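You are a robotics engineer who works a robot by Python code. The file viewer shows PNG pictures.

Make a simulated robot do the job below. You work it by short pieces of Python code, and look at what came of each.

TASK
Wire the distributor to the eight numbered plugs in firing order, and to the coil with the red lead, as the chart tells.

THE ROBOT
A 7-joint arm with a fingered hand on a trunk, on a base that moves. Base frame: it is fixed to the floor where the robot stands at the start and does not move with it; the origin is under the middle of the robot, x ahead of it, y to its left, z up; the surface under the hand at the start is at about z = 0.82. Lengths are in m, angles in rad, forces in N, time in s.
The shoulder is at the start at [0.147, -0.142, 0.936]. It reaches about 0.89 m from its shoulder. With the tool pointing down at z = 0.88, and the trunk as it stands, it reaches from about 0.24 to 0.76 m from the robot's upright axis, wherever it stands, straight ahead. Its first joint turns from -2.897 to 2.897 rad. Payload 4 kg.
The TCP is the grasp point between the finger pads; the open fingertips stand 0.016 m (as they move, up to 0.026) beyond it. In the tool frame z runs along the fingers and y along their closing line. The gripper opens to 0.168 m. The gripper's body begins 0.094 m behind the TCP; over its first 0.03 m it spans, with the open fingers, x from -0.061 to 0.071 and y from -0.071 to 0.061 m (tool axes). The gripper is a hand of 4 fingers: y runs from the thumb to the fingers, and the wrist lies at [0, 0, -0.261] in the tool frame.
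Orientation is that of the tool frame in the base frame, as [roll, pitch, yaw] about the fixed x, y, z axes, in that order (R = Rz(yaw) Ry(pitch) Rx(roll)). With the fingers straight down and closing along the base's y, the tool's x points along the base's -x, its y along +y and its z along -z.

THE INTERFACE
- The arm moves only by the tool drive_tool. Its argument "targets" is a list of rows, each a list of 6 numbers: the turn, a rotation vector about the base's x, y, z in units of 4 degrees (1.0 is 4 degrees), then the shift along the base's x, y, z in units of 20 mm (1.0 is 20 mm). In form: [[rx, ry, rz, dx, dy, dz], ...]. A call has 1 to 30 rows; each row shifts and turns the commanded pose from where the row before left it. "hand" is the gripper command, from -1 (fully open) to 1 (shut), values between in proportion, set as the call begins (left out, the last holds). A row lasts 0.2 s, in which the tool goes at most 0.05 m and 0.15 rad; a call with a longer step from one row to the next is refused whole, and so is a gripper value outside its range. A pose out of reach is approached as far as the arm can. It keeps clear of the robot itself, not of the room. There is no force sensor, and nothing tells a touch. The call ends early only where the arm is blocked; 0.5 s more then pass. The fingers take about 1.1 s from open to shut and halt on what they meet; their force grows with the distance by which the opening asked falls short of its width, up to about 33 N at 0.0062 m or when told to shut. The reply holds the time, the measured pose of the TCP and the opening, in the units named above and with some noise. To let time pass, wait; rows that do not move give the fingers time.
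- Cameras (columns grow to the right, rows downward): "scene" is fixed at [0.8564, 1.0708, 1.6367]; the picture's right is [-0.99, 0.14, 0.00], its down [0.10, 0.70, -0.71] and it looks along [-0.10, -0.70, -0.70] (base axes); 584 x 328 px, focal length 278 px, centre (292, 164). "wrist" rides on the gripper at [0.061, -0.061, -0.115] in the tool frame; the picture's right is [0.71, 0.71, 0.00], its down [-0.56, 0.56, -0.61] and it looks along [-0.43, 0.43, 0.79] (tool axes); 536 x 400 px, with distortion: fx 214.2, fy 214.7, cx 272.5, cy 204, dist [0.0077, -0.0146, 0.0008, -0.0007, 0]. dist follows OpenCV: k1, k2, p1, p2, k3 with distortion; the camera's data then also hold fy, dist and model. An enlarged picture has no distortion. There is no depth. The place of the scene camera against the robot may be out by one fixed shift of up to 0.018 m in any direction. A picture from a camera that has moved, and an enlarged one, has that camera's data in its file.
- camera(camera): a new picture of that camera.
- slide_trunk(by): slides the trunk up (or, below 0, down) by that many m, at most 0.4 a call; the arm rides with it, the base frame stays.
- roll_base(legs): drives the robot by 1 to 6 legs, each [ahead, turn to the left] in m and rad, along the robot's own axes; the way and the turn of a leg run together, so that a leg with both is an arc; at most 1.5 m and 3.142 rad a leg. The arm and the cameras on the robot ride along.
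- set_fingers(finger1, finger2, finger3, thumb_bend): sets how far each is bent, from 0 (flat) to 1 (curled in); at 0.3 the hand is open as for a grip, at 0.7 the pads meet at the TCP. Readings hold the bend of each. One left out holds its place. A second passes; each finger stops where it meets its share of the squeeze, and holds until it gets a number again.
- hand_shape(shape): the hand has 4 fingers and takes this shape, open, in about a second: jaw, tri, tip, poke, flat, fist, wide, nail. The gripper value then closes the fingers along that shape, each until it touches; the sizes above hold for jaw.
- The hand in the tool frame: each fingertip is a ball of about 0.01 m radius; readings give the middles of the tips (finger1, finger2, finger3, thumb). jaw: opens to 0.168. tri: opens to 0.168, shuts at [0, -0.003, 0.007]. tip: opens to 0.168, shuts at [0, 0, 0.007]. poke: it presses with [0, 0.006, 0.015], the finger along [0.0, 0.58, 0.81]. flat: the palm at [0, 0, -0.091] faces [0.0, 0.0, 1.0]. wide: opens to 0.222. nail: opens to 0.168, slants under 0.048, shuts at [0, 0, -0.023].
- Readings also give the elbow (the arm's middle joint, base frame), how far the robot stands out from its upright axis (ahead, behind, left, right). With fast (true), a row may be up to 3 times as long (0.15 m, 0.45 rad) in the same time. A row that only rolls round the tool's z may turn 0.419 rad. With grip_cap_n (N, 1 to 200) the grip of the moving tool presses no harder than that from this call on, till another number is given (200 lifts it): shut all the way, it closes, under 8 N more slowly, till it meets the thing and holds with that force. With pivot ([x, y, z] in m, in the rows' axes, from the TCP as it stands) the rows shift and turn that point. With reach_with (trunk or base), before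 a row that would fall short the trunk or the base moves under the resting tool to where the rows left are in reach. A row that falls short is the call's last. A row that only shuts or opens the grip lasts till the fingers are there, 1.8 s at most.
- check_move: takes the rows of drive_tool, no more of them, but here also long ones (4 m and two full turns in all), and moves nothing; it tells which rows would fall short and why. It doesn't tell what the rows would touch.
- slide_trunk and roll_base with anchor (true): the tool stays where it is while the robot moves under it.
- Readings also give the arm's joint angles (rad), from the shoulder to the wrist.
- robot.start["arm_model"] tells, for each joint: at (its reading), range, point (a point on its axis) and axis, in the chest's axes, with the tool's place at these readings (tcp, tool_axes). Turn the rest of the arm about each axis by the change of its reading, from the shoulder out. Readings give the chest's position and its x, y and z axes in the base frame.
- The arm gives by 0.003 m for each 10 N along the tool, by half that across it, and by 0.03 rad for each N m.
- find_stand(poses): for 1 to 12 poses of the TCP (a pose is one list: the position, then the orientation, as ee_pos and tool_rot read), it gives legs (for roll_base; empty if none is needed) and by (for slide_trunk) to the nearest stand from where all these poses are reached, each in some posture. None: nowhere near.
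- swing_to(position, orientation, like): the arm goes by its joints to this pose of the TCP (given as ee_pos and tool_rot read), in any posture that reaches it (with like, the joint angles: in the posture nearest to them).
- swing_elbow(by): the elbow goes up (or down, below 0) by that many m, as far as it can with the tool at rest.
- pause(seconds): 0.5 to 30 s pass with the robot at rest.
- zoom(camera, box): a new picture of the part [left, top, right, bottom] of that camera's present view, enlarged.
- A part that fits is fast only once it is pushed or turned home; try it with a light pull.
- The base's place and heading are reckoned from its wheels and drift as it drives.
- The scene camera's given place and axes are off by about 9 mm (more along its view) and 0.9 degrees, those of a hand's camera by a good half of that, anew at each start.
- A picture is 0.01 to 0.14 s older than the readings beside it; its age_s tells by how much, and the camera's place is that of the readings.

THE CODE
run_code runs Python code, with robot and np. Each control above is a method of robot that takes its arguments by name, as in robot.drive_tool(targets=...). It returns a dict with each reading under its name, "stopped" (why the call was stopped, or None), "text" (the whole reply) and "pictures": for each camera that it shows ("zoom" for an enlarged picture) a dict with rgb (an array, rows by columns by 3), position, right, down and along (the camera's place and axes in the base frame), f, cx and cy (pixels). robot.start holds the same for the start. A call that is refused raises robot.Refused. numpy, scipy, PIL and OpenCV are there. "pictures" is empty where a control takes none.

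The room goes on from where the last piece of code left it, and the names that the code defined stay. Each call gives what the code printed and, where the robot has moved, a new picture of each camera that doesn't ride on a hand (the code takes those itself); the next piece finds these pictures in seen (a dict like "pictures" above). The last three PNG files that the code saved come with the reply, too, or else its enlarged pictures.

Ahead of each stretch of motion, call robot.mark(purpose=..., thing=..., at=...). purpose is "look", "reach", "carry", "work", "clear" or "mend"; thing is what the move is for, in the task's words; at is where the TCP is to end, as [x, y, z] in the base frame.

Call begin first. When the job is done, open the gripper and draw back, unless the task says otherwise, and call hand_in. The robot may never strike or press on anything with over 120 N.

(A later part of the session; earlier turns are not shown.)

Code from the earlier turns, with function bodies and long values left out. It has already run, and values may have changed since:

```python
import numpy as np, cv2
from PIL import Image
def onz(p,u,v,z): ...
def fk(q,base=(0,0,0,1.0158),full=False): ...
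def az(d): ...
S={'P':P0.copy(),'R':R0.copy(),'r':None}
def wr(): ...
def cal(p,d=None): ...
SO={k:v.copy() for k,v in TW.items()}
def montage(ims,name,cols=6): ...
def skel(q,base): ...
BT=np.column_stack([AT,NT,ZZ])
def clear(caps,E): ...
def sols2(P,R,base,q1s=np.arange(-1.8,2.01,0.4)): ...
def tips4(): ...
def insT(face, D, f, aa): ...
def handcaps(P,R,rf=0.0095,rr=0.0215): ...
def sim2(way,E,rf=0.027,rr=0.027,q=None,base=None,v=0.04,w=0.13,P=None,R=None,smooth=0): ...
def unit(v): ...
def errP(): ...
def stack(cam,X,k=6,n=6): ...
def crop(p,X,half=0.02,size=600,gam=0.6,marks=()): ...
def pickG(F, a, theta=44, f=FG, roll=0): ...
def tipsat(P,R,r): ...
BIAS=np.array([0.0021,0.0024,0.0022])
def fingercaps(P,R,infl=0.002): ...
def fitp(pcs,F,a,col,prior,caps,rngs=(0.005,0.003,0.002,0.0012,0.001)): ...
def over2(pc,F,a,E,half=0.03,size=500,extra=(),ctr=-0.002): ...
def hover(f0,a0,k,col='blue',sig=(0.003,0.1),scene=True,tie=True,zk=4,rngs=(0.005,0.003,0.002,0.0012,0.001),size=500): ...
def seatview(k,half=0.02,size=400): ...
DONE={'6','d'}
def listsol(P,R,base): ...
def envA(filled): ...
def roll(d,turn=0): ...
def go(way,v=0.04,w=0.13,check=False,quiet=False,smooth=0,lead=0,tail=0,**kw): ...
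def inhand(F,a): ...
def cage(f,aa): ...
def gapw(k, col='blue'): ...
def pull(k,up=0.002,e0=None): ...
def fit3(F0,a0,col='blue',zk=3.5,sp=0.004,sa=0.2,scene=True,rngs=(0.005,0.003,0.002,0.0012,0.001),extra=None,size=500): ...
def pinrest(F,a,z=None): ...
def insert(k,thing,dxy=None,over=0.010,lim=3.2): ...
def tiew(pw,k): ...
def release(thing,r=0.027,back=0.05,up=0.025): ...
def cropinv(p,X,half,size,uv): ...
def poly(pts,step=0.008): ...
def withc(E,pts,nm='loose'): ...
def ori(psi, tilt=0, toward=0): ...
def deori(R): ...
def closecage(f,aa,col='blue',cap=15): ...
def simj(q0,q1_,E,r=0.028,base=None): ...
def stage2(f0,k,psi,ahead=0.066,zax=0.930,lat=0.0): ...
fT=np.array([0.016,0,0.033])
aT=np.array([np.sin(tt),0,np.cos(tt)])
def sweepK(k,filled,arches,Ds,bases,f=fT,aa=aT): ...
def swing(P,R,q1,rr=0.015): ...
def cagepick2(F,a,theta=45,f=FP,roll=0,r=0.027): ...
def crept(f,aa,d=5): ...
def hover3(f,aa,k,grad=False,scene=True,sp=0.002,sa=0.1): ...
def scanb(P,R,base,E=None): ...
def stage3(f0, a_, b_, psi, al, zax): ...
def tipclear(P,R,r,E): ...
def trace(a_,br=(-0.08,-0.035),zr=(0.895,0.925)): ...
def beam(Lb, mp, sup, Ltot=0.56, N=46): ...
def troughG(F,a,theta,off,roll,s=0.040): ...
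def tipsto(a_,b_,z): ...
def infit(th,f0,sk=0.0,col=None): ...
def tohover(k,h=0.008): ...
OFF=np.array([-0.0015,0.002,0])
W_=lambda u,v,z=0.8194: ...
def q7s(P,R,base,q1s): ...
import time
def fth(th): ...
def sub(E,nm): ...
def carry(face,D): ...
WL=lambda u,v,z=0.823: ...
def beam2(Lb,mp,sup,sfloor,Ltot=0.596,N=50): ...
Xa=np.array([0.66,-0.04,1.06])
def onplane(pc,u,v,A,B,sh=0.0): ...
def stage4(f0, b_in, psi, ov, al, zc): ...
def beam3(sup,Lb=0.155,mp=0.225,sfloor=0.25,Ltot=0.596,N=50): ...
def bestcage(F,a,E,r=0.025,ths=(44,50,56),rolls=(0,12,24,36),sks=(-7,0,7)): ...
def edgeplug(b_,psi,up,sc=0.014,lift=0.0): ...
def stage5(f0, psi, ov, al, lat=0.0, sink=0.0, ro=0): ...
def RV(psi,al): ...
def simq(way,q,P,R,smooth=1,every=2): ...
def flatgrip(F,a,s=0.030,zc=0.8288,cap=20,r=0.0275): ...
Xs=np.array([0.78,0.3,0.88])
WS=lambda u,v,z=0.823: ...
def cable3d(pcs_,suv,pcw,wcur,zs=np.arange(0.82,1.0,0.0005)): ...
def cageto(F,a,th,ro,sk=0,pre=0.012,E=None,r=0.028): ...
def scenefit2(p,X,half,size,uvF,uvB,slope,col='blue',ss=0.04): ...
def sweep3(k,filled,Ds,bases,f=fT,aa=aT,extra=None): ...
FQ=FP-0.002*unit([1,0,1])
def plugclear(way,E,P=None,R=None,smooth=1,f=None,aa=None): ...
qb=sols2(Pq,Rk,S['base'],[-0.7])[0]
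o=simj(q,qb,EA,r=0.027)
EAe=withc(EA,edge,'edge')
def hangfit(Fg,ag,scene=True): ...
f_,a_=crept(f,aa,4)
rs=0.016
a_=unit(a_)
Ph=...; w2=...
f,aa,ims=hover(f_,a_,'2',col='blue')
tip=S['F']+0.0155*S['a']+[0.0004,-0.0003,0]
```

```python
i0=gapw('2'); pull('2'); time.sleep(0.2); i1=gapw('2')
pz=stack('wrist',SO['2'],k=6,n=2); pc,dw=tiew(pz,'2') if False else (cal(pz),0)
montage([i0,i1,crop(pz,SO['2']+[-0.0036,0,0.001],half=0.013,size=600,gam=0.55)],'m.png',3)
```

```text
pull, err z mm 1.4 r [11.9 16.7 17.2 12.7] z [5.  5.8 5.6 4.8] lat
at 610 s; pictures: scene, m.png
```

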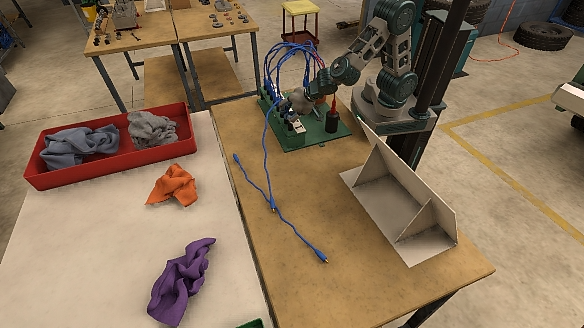

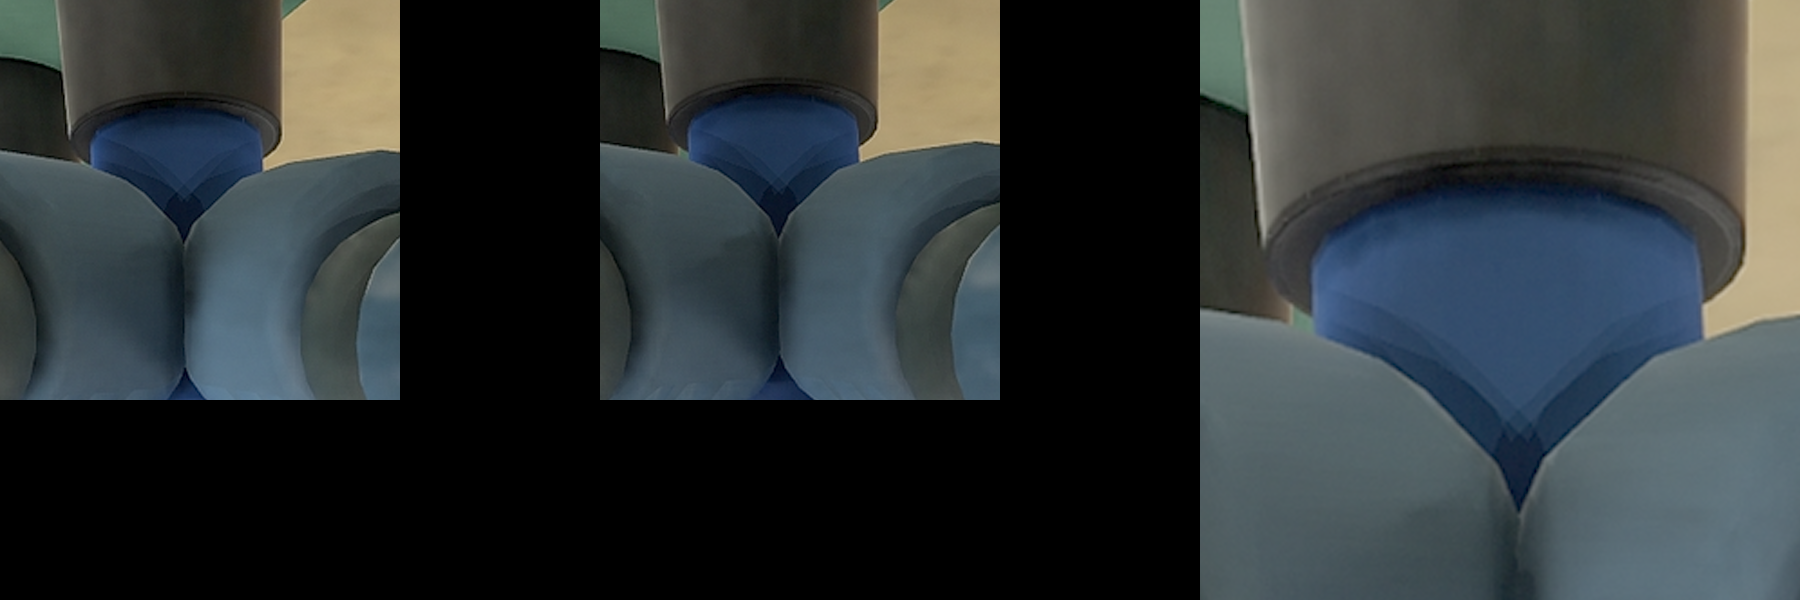

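```python
go([(S['P']+[0,0,0.0035],S['R'],0.004)],quiet=True); time.sleep(0.2); print(np.round(errP()*1000,1),tips4()[:48])
pz=stack('wrist',SO['2'],k=6,n=2)
montage([gapw('2'),crop(pz,SO['2']+[-0.0036,0,0.001],half=0.013,size=600,gam=0.55)],'m.png',3)
```

```text
[-1.8  2.8 -2.7] r [12.9 16.7 17.2 12.7] z [4.4 5.8 5.6 4.8] lat
at 611 s; pictures: scene, m.png
```

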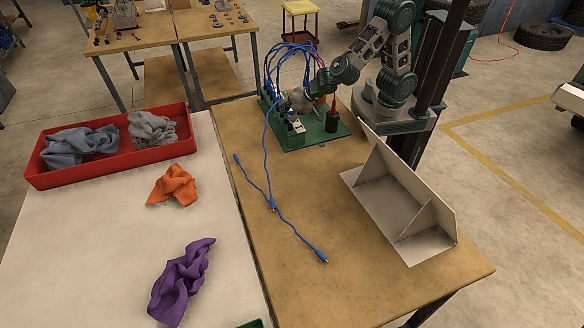

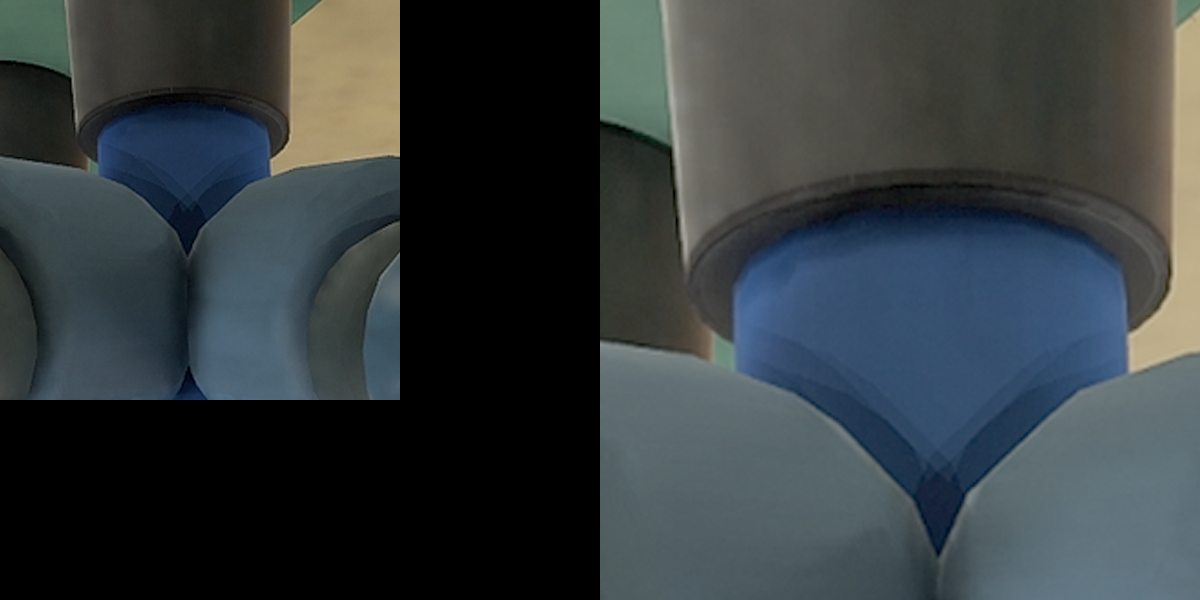

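```python
DONE.add('2'); S['P']=S['P'].copy()
release('lead on plug 2',r=0.027,back=0.05,up=0.035); time.sleep(0.8)
Xe=np.array([0.845,0.425,0.835]); p2=stack('scene',Xe,k=5,n=4)
montage([seatview('2'),crop(p2,Xe,half=0.06,size=600),crop(stack('scene',Xs,k=2,n=1),Xs+[0,-0.05,0.03],half=0.3,size=600,gam=0.8)],'m.png',3)
```

```text
t 613.6 pos [0.6938 0.1242 1.0171] err mm [-1.   3.5  1.3] deg [-0.01 -0.11 -0.22] q [-1.51  1.04  0.06  2.24  0.76  0.43  0.07] base [ 0.2327 -0.0031  0.0029  1.1022] bend [0.62, 0.62, 0.62, 0.61]
at 614 s; pictures: scene, m.png
```

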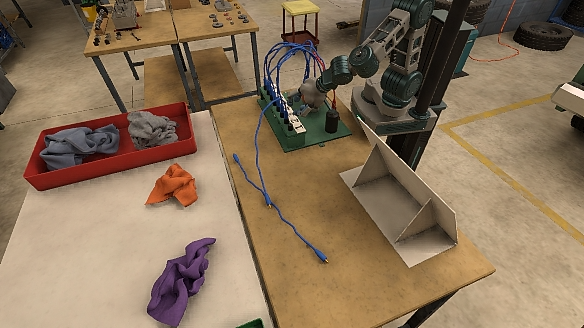

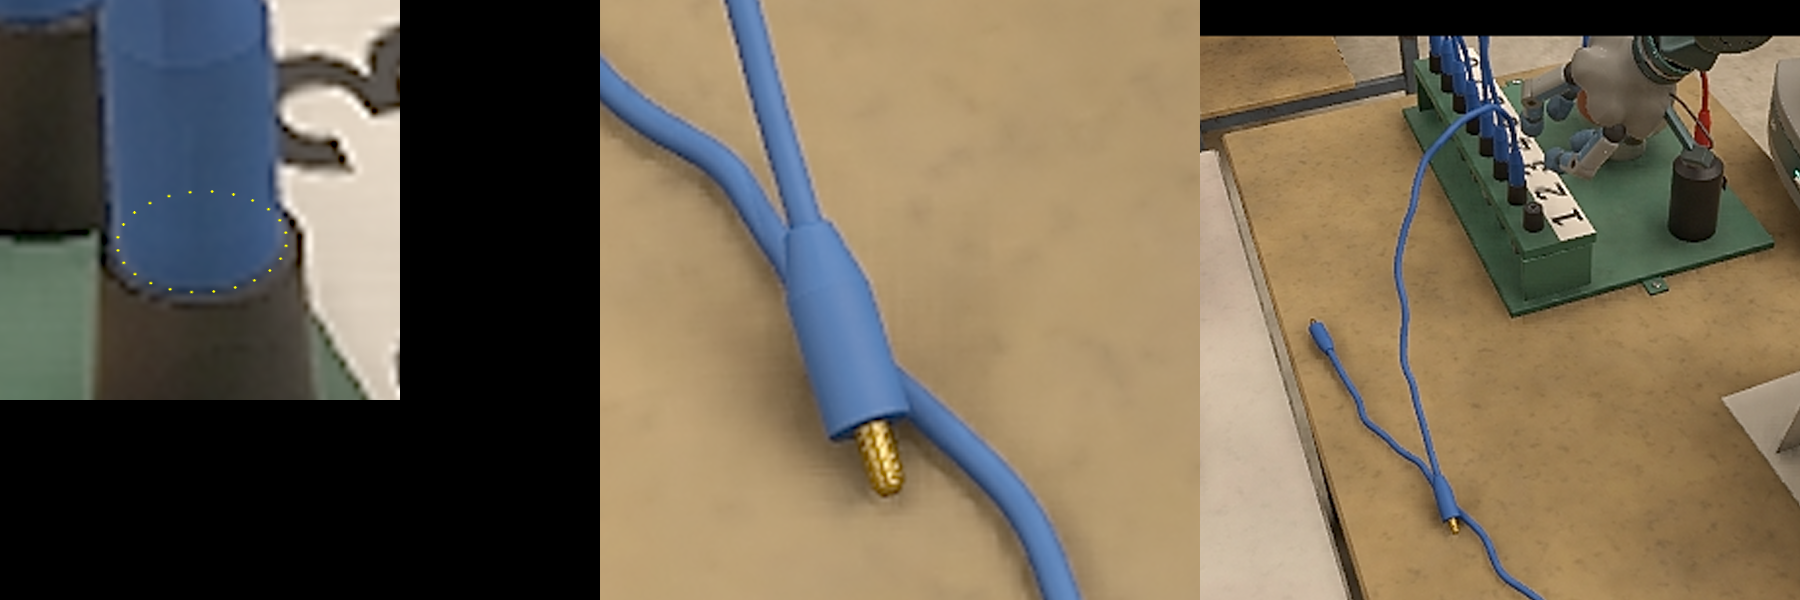

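```python
FF2,aF2,im=scenefit2(p2,Xe,0.06,600,(267,420),(207,226),28); montage([im],'m.png',1)
pc2=cal(p2); cabG=poly([onz(pc2,*cropinv(p2,Xe,0.06,600,u),0.8235) for u in [(0,75),(50,120),(120,160),(150,205),(190,265),(240,330),(300,390),(360,440),(410,500),(465,595)]],0.003)
EA=envA(DONE); EG=withc(EA,cabG+[0,0,0.0035],'cabG')
for th in (45,50):
  for ro in (-14,0,14):
    P,R=pickG(FF2,aF2,th,f=fth(th)-0.002*unit([1,0,1]),roll=ro); print(th,ro,deori(R),clear(handcaps(P,R,0.027,0.027),EG),'%.4f'%min(X[2] for X in tipsat(P,R,0.027).values()))
P,R=pickG(FF2,aF2,45,f=FQ); print(scanb(P,R,S['base']))
```

```text
F [0.8537 0.4469 0.8282] heading 104.7 slope 27.7 [(103, 0.25)]
45 -14 (np.float64(113.1), np.float64(20.6), np.float64(75.6)) (0.008085759139478586, 'tip3', 'cabG') 0.8345
45 0 (np.float64(104.7), np.float64(17.3), np.float64(104.7)) (0.011509983949868612, 'tip2', 'cabG') 0.8383
45 14 (np.float64(96.3), np.float64(20.6), np.float64(133.8)) (0.0062848988606611575, 'tip2', 'cabG') 0.8345
50 -14 (np.float64(112.6), np.float64(16.9), np.float64(65.1)) (0.009052217324330682, 'tip3', 'cabG') 0.8359
50 0 (np.float64(104.7), np.float64(12.3), np.float64(104.7)) (0.012224618268561829, 'tip2', 'cabG') 0.8398
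50 14 (np.float64(96.8), np.float64(16.9), np.float64(144.3)) (0.007136769679804266, 'tip2', 'cabG') 0.8359
-0.6:m0.84 sk183 c35 | -0.2:m0.66 sk220 c11
at 614 s; pictures: m.png
```

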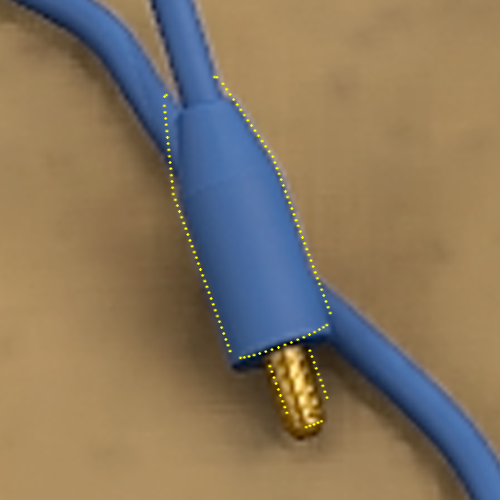

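```python
FF2=FF2+[0.0005,0.002,0]
cabF=poly([(0.738,0.083,0.975),(0.75,0.085,1.02),(0.785,0.11,1.035),(0.835,0.17,1.0),(0.868,0.26,0.94),(0.875,0.34,0.89),FF2-0.043*aF2]); EL=withc(EA,cabF)
Pk,Rk=pickG(FF2+OFF,aF2,45,f=FQ); n=-Rk[:,2]; n=unit(n-aF2*(n@aF2)*0.6); Pp=Pk+0.075*n
qb=sols2(Pp,Rk,S['base'],[-0.6])[0]; o=simj(S['q'],qb,EL,r=0.028); print(np.round(qb,2),np.round(o[::4],3).tolist(),min(skel(S['q']+(qb-S['q'])*t,S['base']).min() for t in np.linspace(0,1,12)))
```

```text
Traceback (most recent call last):
  File "code406", line 4, in <module>
    qb=sols2(Pp,Rk,S['base'],[-0.6])[0]; o=simj(S['q'],qb,EL,r=0.028); print(np.round(qb,2),np.round(o[::4],3).tolist(),min(skel(S['q']+(qb-S['q'])*t,S['base']).min() for t in np.linspace(0,1,12)))
       ~~~~~~~~~~~~~~~~~~~~~~~~~~~~~^^^
IndexError: list index out of range
at 614 s; pictures: none, as the robot has not moved
```

```python
print(Pk,Pp)
for name,Pp in (('up',Pk+[0,0,0.06]),('axis',Pk-0.06*Rk[:,2]),('mix',Pk+[-0.012,0,0.06])):
    print(name,np.round(Pp,3),listsol(Pp,Rk,S['base']),clear(handcaps(Pp,Rk,0.028,0.028),EL))
print(listsol(Pk,Rk,S['base']), sols2(Pk,Rk,S['base'],[-0.6]))
```

```text
[0.8586 0.4249 0.8502] [0.8567 0.4323 0.9248]
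up [0.859 0.425 0.91 ] -0.6:0.62 -0.4:0.64 (0.03383003863909011, 'tip3', 'loose')
axis [0.863 0.408 0.907] -0.6:0.72 -0.4:0.76 (0.023444481660358226, 'tip3', 'loose')
mix [0.847 0.425 0.91 ] -0.8:0.67 -0.6:0.80 -0.4:0.82 -0.2:0.69 (0.031716114273923596, 'tip2', 'loose')
-0.8:0.70 -0.6:0.84 -0.4:0.83 -0.2:0.65 [array([-0.6   ,  0.1592,  1.1283,  0.8769, -0.5748,  1.0021,  1.4809])]
at 614 s; pictures: none, as the robot has not moved
```

```python
Pp=Pk+[-0.006,0,0.058]
qb=sols2(Pp,Rk,S['base'],[-0.55])[0]; o=simj(S['q'],qb,EL,r=0.028); sk=min(skel(S['q']+(qb-S['q'])*t,S['base']).min() for t in np.linspace(0,1,12)); print(np.round(qb,2),np.round(o[::4],3).tolist(),sk)
cmin=min(clear(handcaps(*fk(S['q']+(qb-S['q'])*t,S['base'])[:2],0.028,0.028),EL)[0] for t in np.linspace(0,1,25))
if cmin>0.008 and sk>0.1:
    robot.mark(purpose='reach',thing='free plug of the lead on plug 2 (for tower g)',at=list(map(float,Pk)))
    swing(Pp,Rk,-0.55,rr=0.028); time.sleep(0.3)
    F2_,a2_,ims=fit3(FF2+OFF,aF2,col='blue',scene=False,extra=lambda F,a:pinrest(F,a)/3)
    montage(ims+[over2(cal(stack('scene',F2_,n=2)),F2_-OFF,a2_,None,half=0.05,size=500,ctr=-0.018)],'m.png',3)
```

```text
arm (0.03, 'link1', 'Pcoil') hand (0.029, 'tip3', 'P2')
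[-0.55  0.1   1.03  0.86 -0.69  1.1   1.63] [[0.693, 0.122, 1.015], [0.755, 0.211, 0.983], [0.803, 0.292, 0.96], [0.834, 0.358, 0.945], [0.851, 0.404, 0.934], [0.856, 0.426, 0.922], [0.853, 0.425, 0.908]] 0.149
arm (0.03, 'link1', 'Pcoil') hand (0.029, 'tip3', 'P2')
t 617.0 pos [0.8525 0.424  0.9078] err mm [-0.1 -0.9 -0.4] deg [-0.18 -0.26 -0.17] q [-0.59  0.16  1.02  0.89 -0.67  1.08  1.59] base [ 0.2342 -0.0031  0.0028  1.1056] bend [0.62, 0.62, 0.62, 0.61]
F [0.8518 0.4489 0.8276] heading 101.8 slope 26.9 cone z 0.8457 [(75, 0.03)]
at 617 s; pictures: scene, m.png
```

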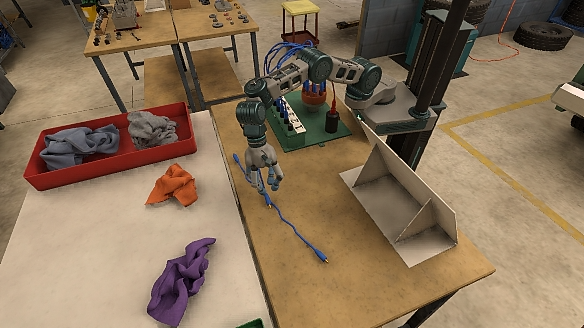

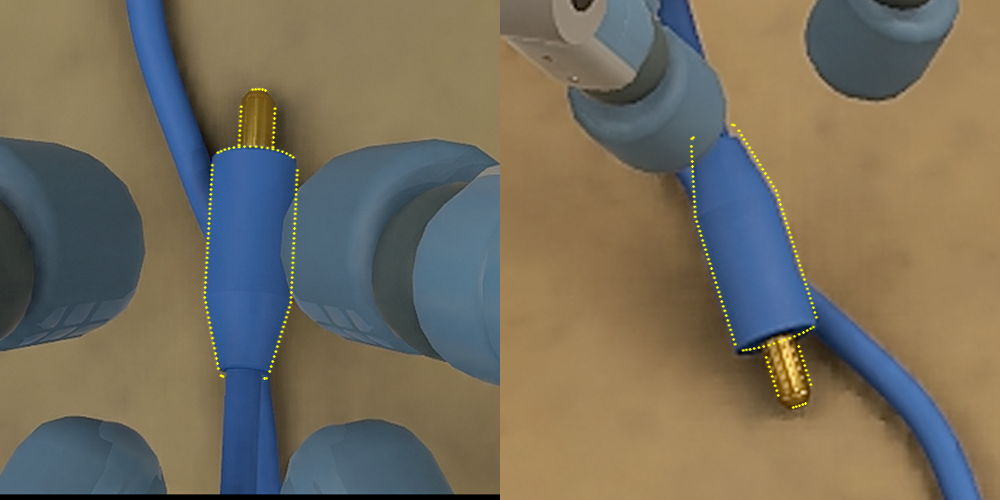

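```python
f,aa,ims=cagepick2(F2_,a2_,theta=45,f=FQ,r=0.028); cage(f,aa)
ok=abs(f[1])<0.003 and np.linalg.norm((f-FQ)[[0,2]])<0.003
if ok:
    f,aa,ims2=closecage(f,aa,col='blue'); ims+=ims2
montage(ims,'m.png',3)
```

```text
(np.float64(101.8), np.float64(18.1), np.float64(101.8)) min tip z 0.8370 (0.18641208879237936, 'prox3', 'board')
resid [ 0.5  1.6 -0.8]

face [16.2 -0.4 29.8] skew -0.1 theta 44.2 [(82, 0.04)] r [25.7 26.7 25.7 27. ] z [7.5 6.3 6.6 4.9] lat 
front s 15.1 off -18.3 lat 18.6; rear s 40.8 off 8.5 lat 18.6; 

face [15.8 -0.4 32.1] skew 0.6 theta 45.5 [(43, 0.1)] r [14.3 17.3 17.7 14.8] z [6.3 6.4 6.6 5.1] lat 
front s 22.6 off -14.8 lat 10.4; rear s 37.8 off 1.3 lat 12.7;
at 621 s; pictures: scene, m.png
```

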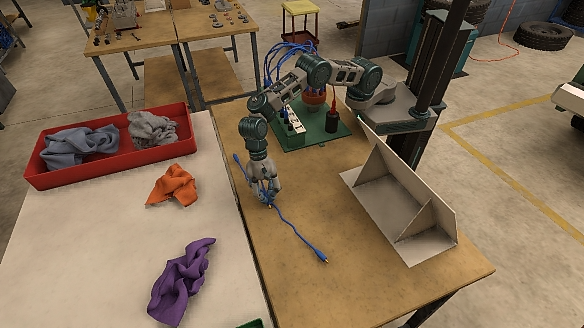

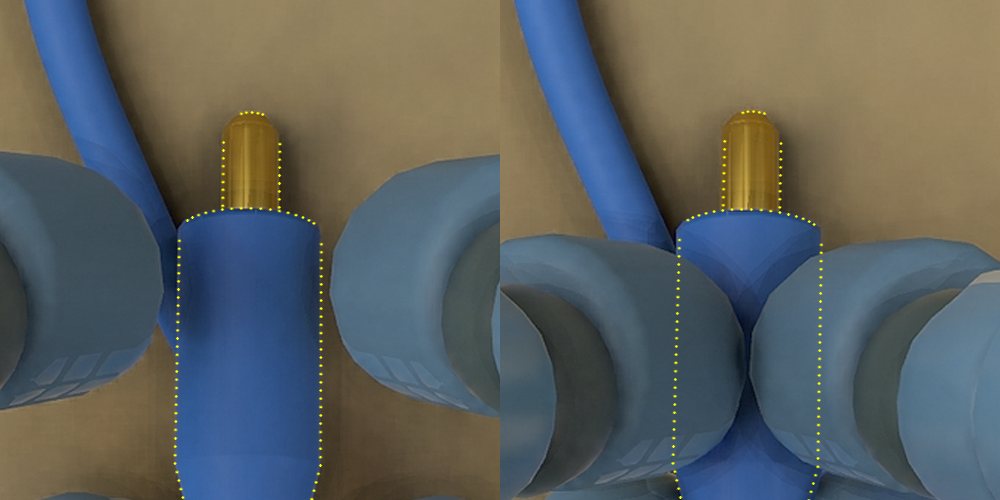

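```python
Ph0,_=insT(SO['g']+[0,0,0.0245],28,fT,aT)
robot.mark(purpose='carry',thing='lead from plug 2 to tower g of the distributor',at=list(map(float,Ph0)))
go([(S['P']+[0.0,-0.012,0.035],S['R'],0.014)],quiet=True); print(tips4()); time.sleep(0.3)
f,aa,ims=infit(40,f); ps=cal(stack('scene',S['F'],n=3))
montage(ims+[over2(ps,S['F']-OFF,S['a'],None,half=0.04,size=500,ctr=-0.015)],'m.png',2)
```

```text
r [13.7 17.3 18.4 14.8] z [7.2 6.4 5.2 5.1] lat [ 0.3  0.4  0.1 -0.4] zW [0.8802 0.8742 0.8749 0.8823]
face [15.7 -0.9 31.7] theta 43.5 skew -1.3 [(42, 0.03)] F [0.8518 0.4374 0.8593] hdg 103.0 up -28.2
front s 22.6 off -13.3 lat 10.3; rear s 38.2 off 2.7 lat 12.7;
at 622 s; pictures: scene, m.png
```

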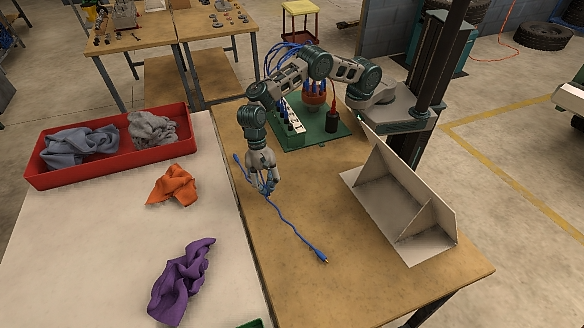

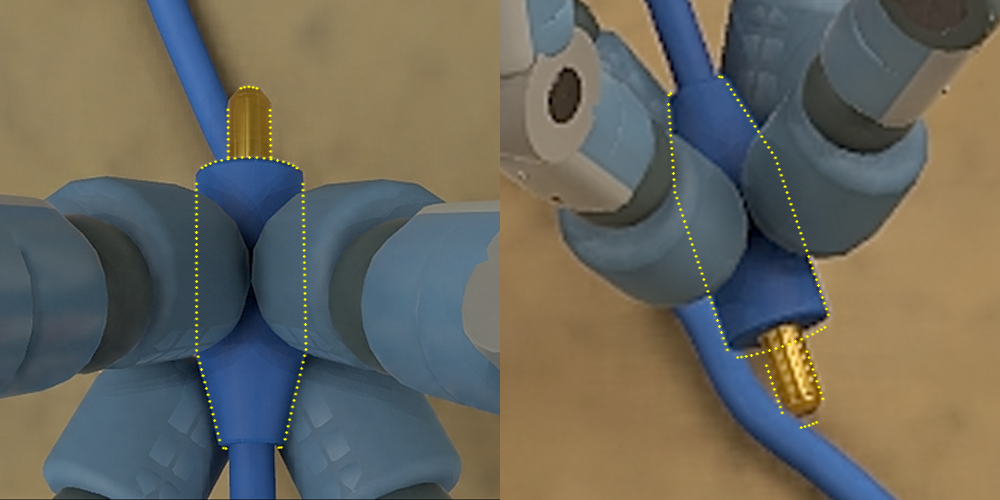

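```python
f_,a_=crept(f,aa,4); rs=0.016
for D in (15,22,29,36,43):
    P,R=insT(SO['g'],D,f_,a_); c=clear(handcaps(P,R,rs,rs),EA); c2=clear(handcaps(P,R,0.023,0.023),EA); print(D,'%.1f/%.1f'%(c[0]*1000,c2[0]*1000),c[1:],scanb(P,R,(0.085,0,0,1.105)))
D=27; Ph,Rh=insT(SO['g']+[0,0,0.0245],D,f_,a_)
wA=[(np.array([0.835,0.32,1.0]),ori(115,6,110),0.04),(np.array([0.785,0.19,1.16]),ori(150,12,335),0.045),(np.array([0.725,0.05,1.245]),ori(182,28,5),0.04)]
q=sim2(wA,EA,rs,rs,smooth=1); print(plugclear(wA,EA)); go(wA,check=True,smooth=1)
bx=0.085; dx=bx-S['base'][0]; b2=(bx,)+tuple(S['base'][1:])
wB=[(np.array([0.515,-0.05,1.225]),ori(198,34,18),0.04),(np.array([0.51,-0.14,1.18]),ori(206,38,26),0.035),(Ph-0.025*az(D)+[0,0,0.06],Rh,0.03),(Ph,Rh,0.012)]
P0=wA[-1][0]+[dx,0,0]; qq=sim2(wB,EA,rs,rs,q=q,base=b2,P=P0,R=wA[-1][1],smooth=1); print(plugclear(wB,sub(EA,['archa','archb','archc','archd','arche','archf','archC']),P=P0,R=wA[-1][1]))
print(min(plugclear([(wA[-1][0]+[dx,0,0],wA[-1][1])],EA,P=wA[-1][0],R=wA[-1][1]),(9,)))
```

```text
15 9.8/6.5 ('tip1', 'tW') -1.0:m0.09 sk310 c139 | -0.6:m0.39 sk308 c139 | -0.2:m0.14 sk341 c139 | 1.4:m0.07 sk482 c142 | 1.8:m0.34 sk482 c142
22 10.0/6.4 ('tip1', 'tW') -1.0:m0.08 sk310 c144 | -0.6:m0.39 sk308 c143 | -0.2:m0.24 sk341 c143 | 1.4:m0.11 sk490 c146 | 1.8:m0.38 sk490 c146
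29 10.3/6.6 ('tip1', 'tW') -1.0:m0.07 sk310 c148 | -0.6:m0.39 sk308 c147 | -0.2:m0.33 sk341 c147 | 0.2:m0.07 sk396 c147 | 1.4:m0.17 sk499 c149 | 1.8:m0.44 sk499 c150
36 9.8/7.0 ('tip3', 'Pf') -1.0:m0.08 sk310 c152 | -0.6:m0.36 sk308 c150 | -0.2:m0.43 sk341 c149 | 0.2:m0.16 sk396 c149 | 0.6:m0.02 sk459 c150 | 1.0:m0.05 sk506 c151 | 1.4:m0.24 sk506 c153 | 1.8:m0.52 sk506 c153
43 8.2/5.2 ('tip3', 'Pf') -0.6:m0.25 sk308 c150 | -0.2:m0.41 sk341 c148 | 0.2:m0.26 sk396 c148 | 0.6:m0.11 sk459 c149 | 1.0:m0.14 sk514 c150 | 1.4:m0.32 sk514 c151 | 1.8:m0.61 sk514 c152
rows 13 unreached 3 margin 0.00 skel 0.202 arm (0.016, 'link1', 'Pcoil') hand (0.0596, 'tipt', 'archb', array([0.725, 0.05 , 1.245])) q [-0.25 -0.17 -0.49  1.71  0.93  1.38 -1.36]
(0.05850453511311738, 'plug', 'archb', [0.725, 0.05, 1.245])
15 every row is in reach
fingertips at the last pose, as now bent (base frame): [[0.719, 0.06, 1.234], [0.738, 0.063, 1.245], [0.74, 0.038, 1.245], [0.718, 0.039, 1.235]]
rows 9 unreached 0 margin 0.28 skel 0.348 arm (0.153, 'link1', 'coil') hand (0.0125, 'prox2', 'archa', array([ 0.557, -0.152,  1.024])) q [ 1.55 -1.2  -0.02  2.29 -0.51  0.32 -1.27]
(0.030098290350403643, 'plug', 'archf', [0.56, -0.15, 1.016])
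(0.05663487526937568, 'plug', 'archb', [0.695, 0.05, 1.245])
at 622 s; pictures: scene
```

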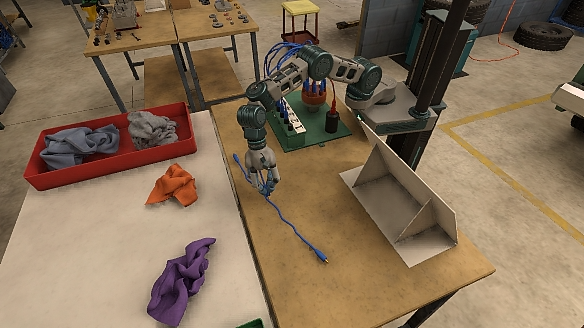

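```python
D=30; Ph,Rh=insT(SO['g']+[0,0,0.0245],D,f_,a_)
wA=[(np.array([0.838,0.33,0.99]),ori(113,8,108),0.04),(np.array([0.805,0.19,1.14]),ori(145,8,330),0.045)]
q=sim2(wA,EA,rs,rs,smooth=1); go(wA,check=True,smooth=1)
bx=0.08; dx=bx-S['base'][0]; b2=(bx,)+tuple(S['base'][1:])
wB=[(np.array([0.575,0.065,1.215]),ori(176,22,0),0.04),(np.array([0.52,-0.05,1.225]),ori(198,32,18),0.04),(np.array([0.512,-0.14,1.18]),ori(208,38,28),0.035),(Ph-0.025*az(D)+[0,0,0.06],Rh,0.03),(Ph,Rh,0.012)]
P0=wA[-1][0]+[dx,0,0]; qq=sim2(wB,EA,rs,rs,q=q,base=b2,P=P0,R=wA[-1][1],smooth=1); print(plugclear(wB,sub(EA,['archa','archb','archc','archd','arche','archf','archC']),P=P0,R=wA[-1][1]))
for w_ in wB: print('   ',np.round(w_[0],3),scanb(w_[0],w_[1],b2))
```

```text
rows 7 unreached 2 margin 0.27 skel 0.202 arm (0.029, 'link1', 'Pcoil') hand (0.1417, 'prox3', 'archc', array([0.805, 0.19 , 1.14 ])) q [-0.6   0.08  0.3   1.23  1.2   1.45 -0.86]
10 every row is in reach
fingertips at the last pose, as now bent (base frame): [[0.803, 0.203, 1.132], [0.822, 0.193, 1.135], [0.809, 0.172, 1.136], [0.791, 0.187, 1.133]]
rows 14 unreached 2 margin 0.20 skel 0.231 arm (0.157, 'link1', 'coil') hand (0.0137, 'prox2', 'archa', array([ 0.557, -0.152,  1.024])) q [ 1.56 -1.18  0.03  2.24 -0.56  0.34 -1.31]
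(0.029568730180502996, 'plug', 'archa', [0.517, -0.121, 1.179])
    [0.575 0.065 1.215] -1.0:m0.51 sk316 c208 | -0.6:m0.63 sk313 c178 | -0.2:m0.23 sk337 c157
    [ 0.52  -0.05   1.225] 1.0:m0.67 sk449 c234 | 1.4:m0.63 sk449 c297 | 1.8:m0.35 sk449 c305
    [ 0.512 -0.14   1.18 ] 1.0:m0.05 sk522 c234 | 1.4:m0.49 sk523 c287 | 1.8:m0.66 sk523 c287
    [ 0.538 -0.163  1.076] -0.6:m0.05 sk313 c178 | -0.2:m0.15 sk345 c157 | 0.2:m0.20 sk400 c168 | 0.6:m0.15 sk463 c186 | 1.0:m0.16 sk522 c211 | 1.4:m0.30 sk522 c212 | 1.8:m0.55 sk522 c212
    [ 0.56  -0.151  1.016] -1.0:m0.08 sk316 c159 | -0.6:m0.37 sk313 c158 | -0.2:m0.39 sk345 c157 | 0.2:m0.13 sk400 c158 | 0.6:m0.00 sk463 c158 | 1.0:m0.05 sk502 c159 | 1.4:m0.23 sk502 c160 | 1.8:m0.50 sk502 c160
at 622 s; pictures: scene
```

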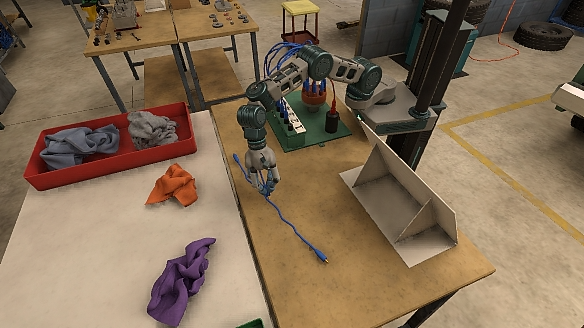

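```python
wA=[(np.array([0.838,0.33,0.99]),ori(113,6,70),0.04),(np.array([0.805,0.19,1.14]),ori(145,14,17),0.045)]
q=sim2(wA,EA,rs,rs,smooth=1)
go(wA,smooth=1); roll(dx); print(tips4()[:48]); time.sleep(0.2)
wB=[(np.array([0.575,0.065,1.215]),ori(176,26,8),0.04)]+wB[1:]
qq=sim2(wB,EA,rs,rs,smooth=1); go(wB,smooth=1,check=True)
p=stack('scene',Xa,k=3,n=3); pca=cal(p)
f,aa,ims=infit(40,f_); montage([crop(p,Xa,half=0.21,size=900,gam=0.8)]+ims,'m.png',2)
```

```text
rows 8 unreached 0 margin 0.72 skel 0.201 arm (0.026, 'link1', 'Pcoil') hand (0.1325, 'prox3', 'archc', array([0.805, 0.19 , 1.14 ])) q [-0.52  0.23 -0.01  1.62 -0.01  1.29  0.12]
t 624.5 pos [0.8053 0.1906 1.1406] err mm [0.3 0.6 0.6] deg [0.17 0.21 0.07] q [-0.49  0.19 -0.01  1.62 -0.01  1.29  0.14] base [ 0.2341 -0.0028  0.0028  1.1056] bend [0.68, 0.67, 0.66, 0.66]
t 626.5 pos [0.6533 0.1929 1.1407] err mm [1.  0.7 0.7] deg [ 0.25  0.05 -0.15] q [-0.49  0.19 -0.01  1.62  0.    1.29  0.13] base [ 0.0817 -0.0016  0.0045  1.1057] bend [0.68, 0.67, 0.66, 0.67]
r [13.7 16.5 18.4 14.2] z [7.2 6.5 5.2 5.6] lat 
rows 14 unreached 0 margin 0.13 skel 0.235 arm (0.156, 'link1', 'coil') hand (0.0136, 'prox2', 'archa', array([ 0.557, -0.152,  1.024])) q [ 1.22 -0.69 -0.14  2.43 -0.64  0.38 -1.42]
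21 every row is in reach
fingertips at the last pose, as now bent (base frame): [[0.553, -0.143, 1.004], [0.567, -0.134, 1.019], [0.579, -0.156, 1.019], [0.562, -0.161, 1.004]]
face [13.5 -1.2 35.5] theta 41.6 skew -1.7 [(41, 0.04)] F [0.6481 0.2015 1.1033] hdg 132.2 up -56.0
front s 24.2 off -16.6 lat 9.8; rear s 39.3 off -0.3 lat 12.3;
at 626 s; pictures: scene, m.png
```

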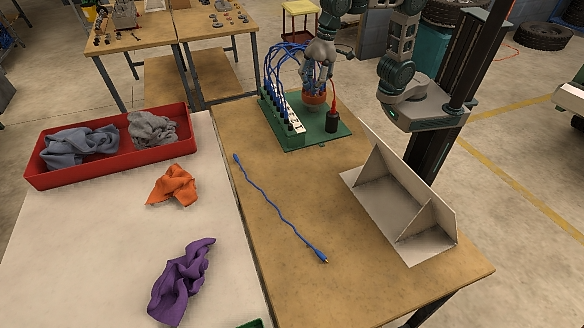

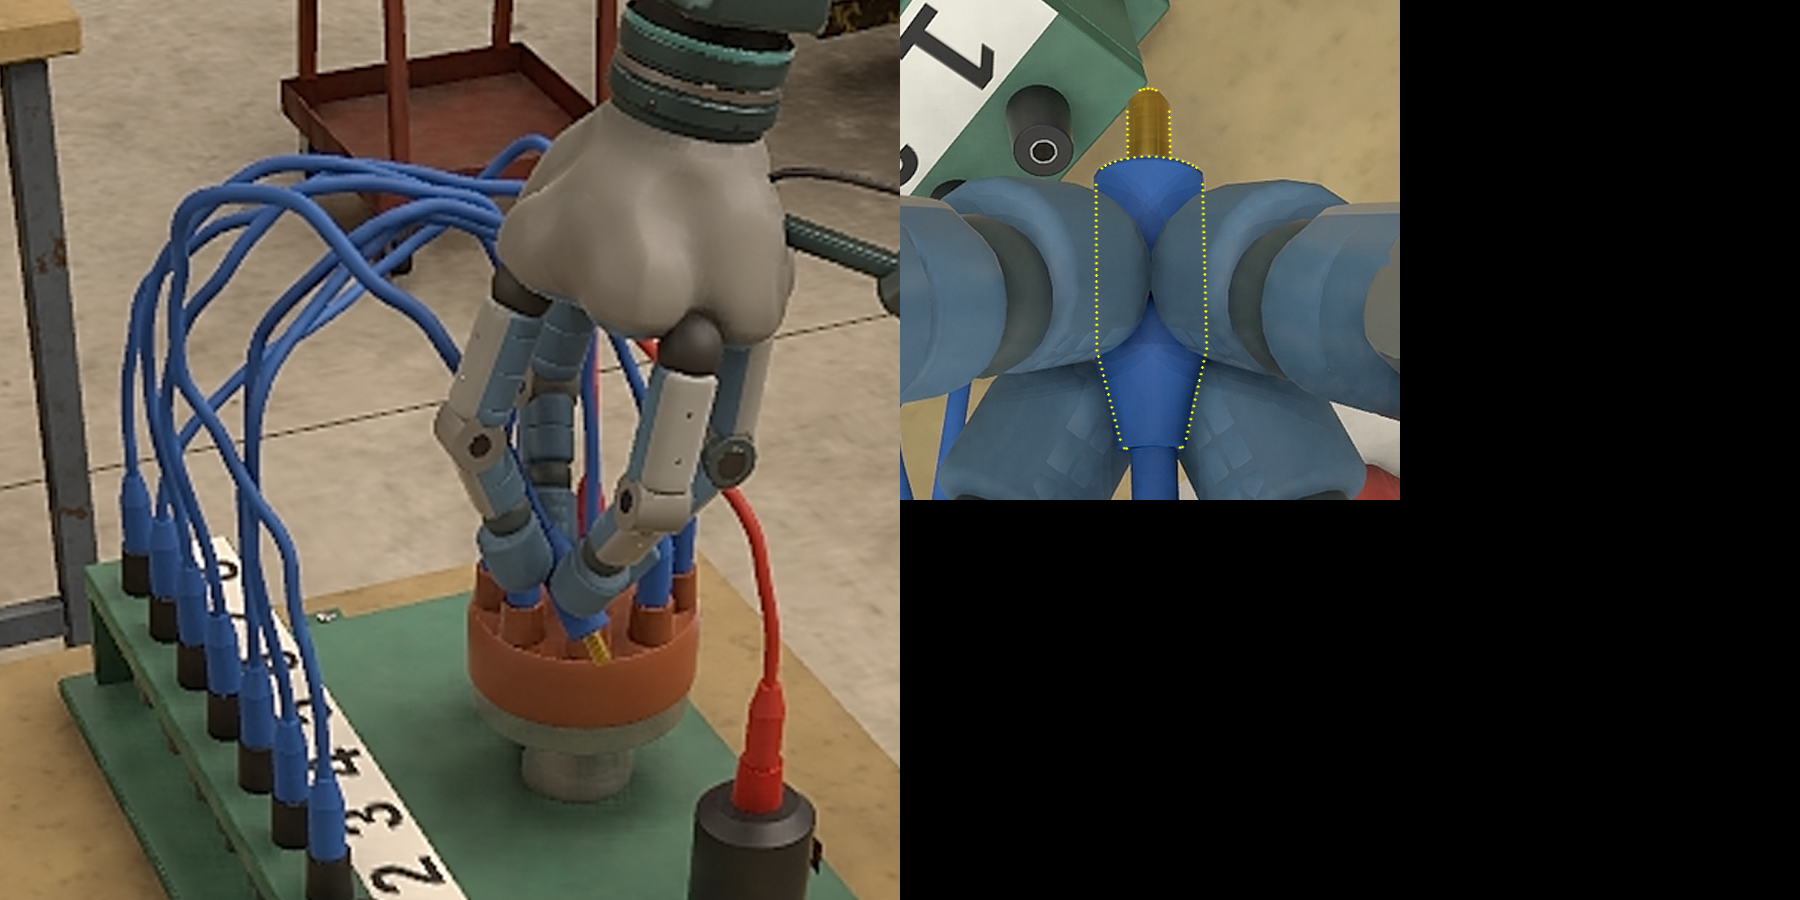

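```python
F0,a0=S['F'],S['a']; pw=cal(stack('wrist',F0-0.01*a0,k=4,n=2)); ps=cal(stack('scene',F0,n=3)); caps=fingercaps(S['Pm'],S['Rm'])
Fs,as_,info,_=fitp([ps],F0,a0,'blue',lambda F,a:np.r_[(F-F0)/0.004,(a-a0)/0.1],caps,(0.003,0.002,0.001,0.001))
fs,aas=inhand(Fs+[-0.001,0.001,0],as_); print(np.round(fs*1000,1),np.degrees(np.arctan2(aas[0],aas[2])),np.degrees(np.arcsin(aas[1])),info); cage(fs,aas)
montage([over2(ps,Fs,as_,None,half=0.04,size=700,ctr=-0.02),crop(wr(),S['Pm'],half=0.04,size=700,gam=0.7)],'m.png',2)
```

```text
[14.7 -6.5 33.6] 40.77744639076726 -2.689838675058304 [(65, 0.11)]
front s 24.0 off -14.1 lat 9.8; rear s 38.9 off 2.3 lat 12.3;
at 626 s; pictures: m.png
```

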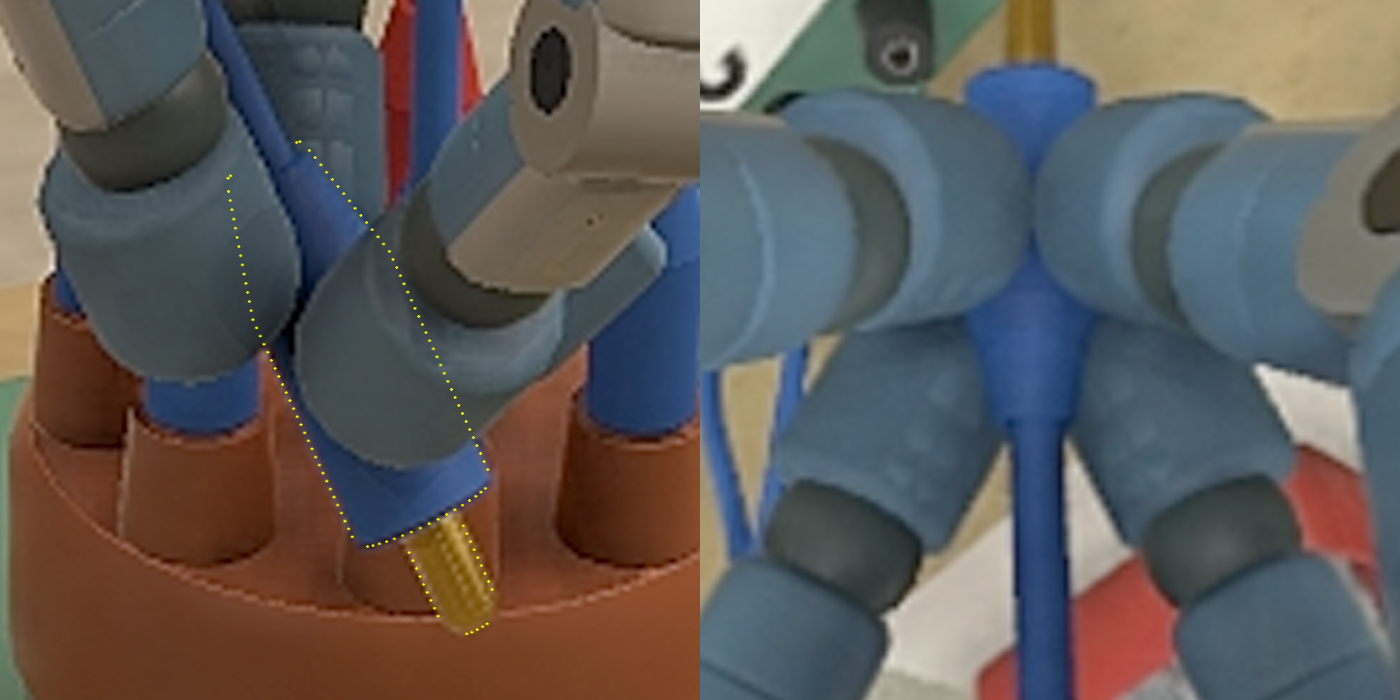

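```python
go(wB[:3],smooth=1); print(tips4()[:48]); time.sleep(0.3)
p=stack('scene',Xa,k=3,n=3); pca=cal(p)
Image.fromarray(crop(p,Xa+[0,0,0.04],half=0.21,size=1000,gam=0.8)).save('m.png')
P4=Ph-0.025*az(D)+[0,0,0.05]
qb=sols2(P4,Rh,S['base'],[1.75])[0]; o=simj(S['q'],qb,EA,r=rs); print(np.round(qb,2),np.round(o[::4],3).tolist())
```

```text
t 629.4 pos [ 0.5119 -0.1417  1.1811] err mm [-0.1 -1.7  1.1] deg [ 0.07  0.18 -0.23] q [ 1.34 -0.72 -0.39  2.   -1.04  0.88 -0.85] base [ 0.0819 -0.0015  0.0045  1.1057] bend [0.69, 0.67, 0.66, 0.66]
r [13.2 15.9 18.4 13.6] z [5.8 5.9 5.2 5.1] lat 
arm (0.207, 'j6', 'archa') hand (0.025, 'tip2', 'archa')
[ 1.75 -1.31 -0.    2.08 -0.64  0.52 -1.23] [[0.512, -0.14, 1.181], [0.52, -0.144, 1.168], [0.527, -0.149, 1.152], [0.532, -0.153, 1.134], [0.536, -0.157, 1.114], [0.539, -0.16, 1.091], [0.538, -0.163, 1.066]]
at 630 s; pictures: scene, m.png
```

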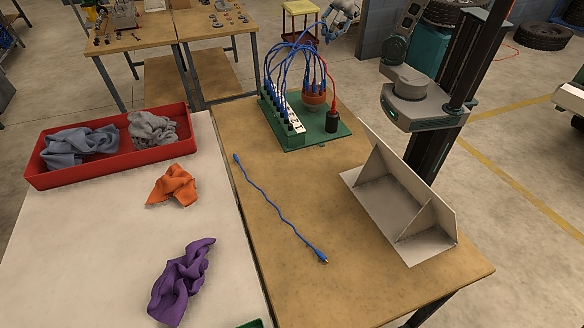

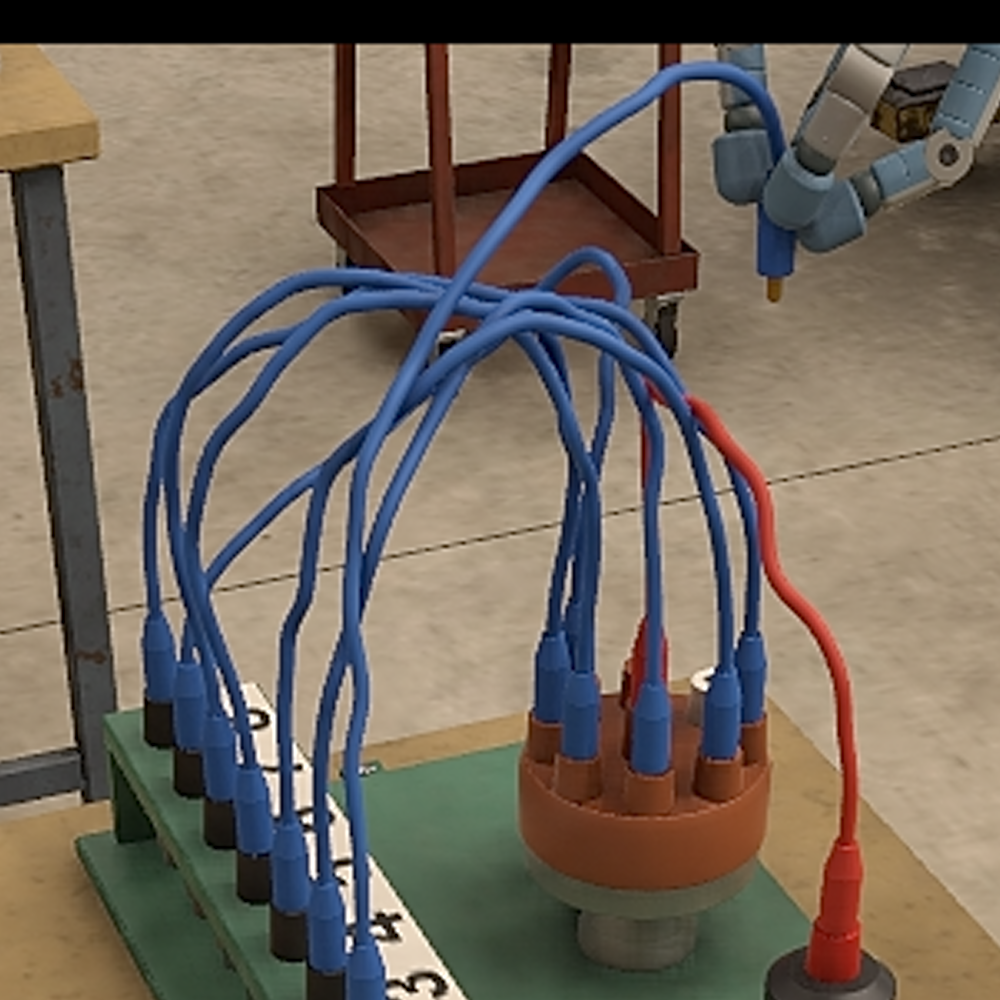

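```python
swing(P4,Rh,1.75,rr=rs); print(tips4()[:48]); time.sleep(0.2)
B=S['Rm']@BT; F0=S['Pm']+B@f_; a0=B@a_
ps=cal(stack('scene',F0,n=3)); f,aa,ims=infit(38,f_)
montage([crop(stack('scene',Xa,k=3,n=1),Xa+[0,0,0.02],half=0.19,size=800,gam=0.8)]+ims,'m.png',2)
```

```text
arm (0.207, 'j6', 'archa') hand (0.025, 'tip2', 'archa')
t 634.2 pos [ 0.5386 -0.1632  1.0661] err mm [0.1 0.  0.2] deg [-0.34  0.07  0.04] q [ 1.71 -1.28 -0.03  2.11 -0.64  0.52 -1.23] base [ 0.0818 -0.0017  0.0045  1.1059] bend [0.7, 0.68, 0.65, 0.66]
r [11.1 15.  19.4 13.6] z [4.5 5.5 6.9 5.1] lat 
face [16.3 -1.2 27.8] theta 36.8 skew -0.6 [(39, 0.09)] F [ 0.5432 -0.1619  1.0344] hdg 42.7 up -87.6
front s 22.8 off -8.0 lat 8.4; rear s 34.4 off 9.9 lat 12.0;
at 637 s; pictures: scene, m.png
```

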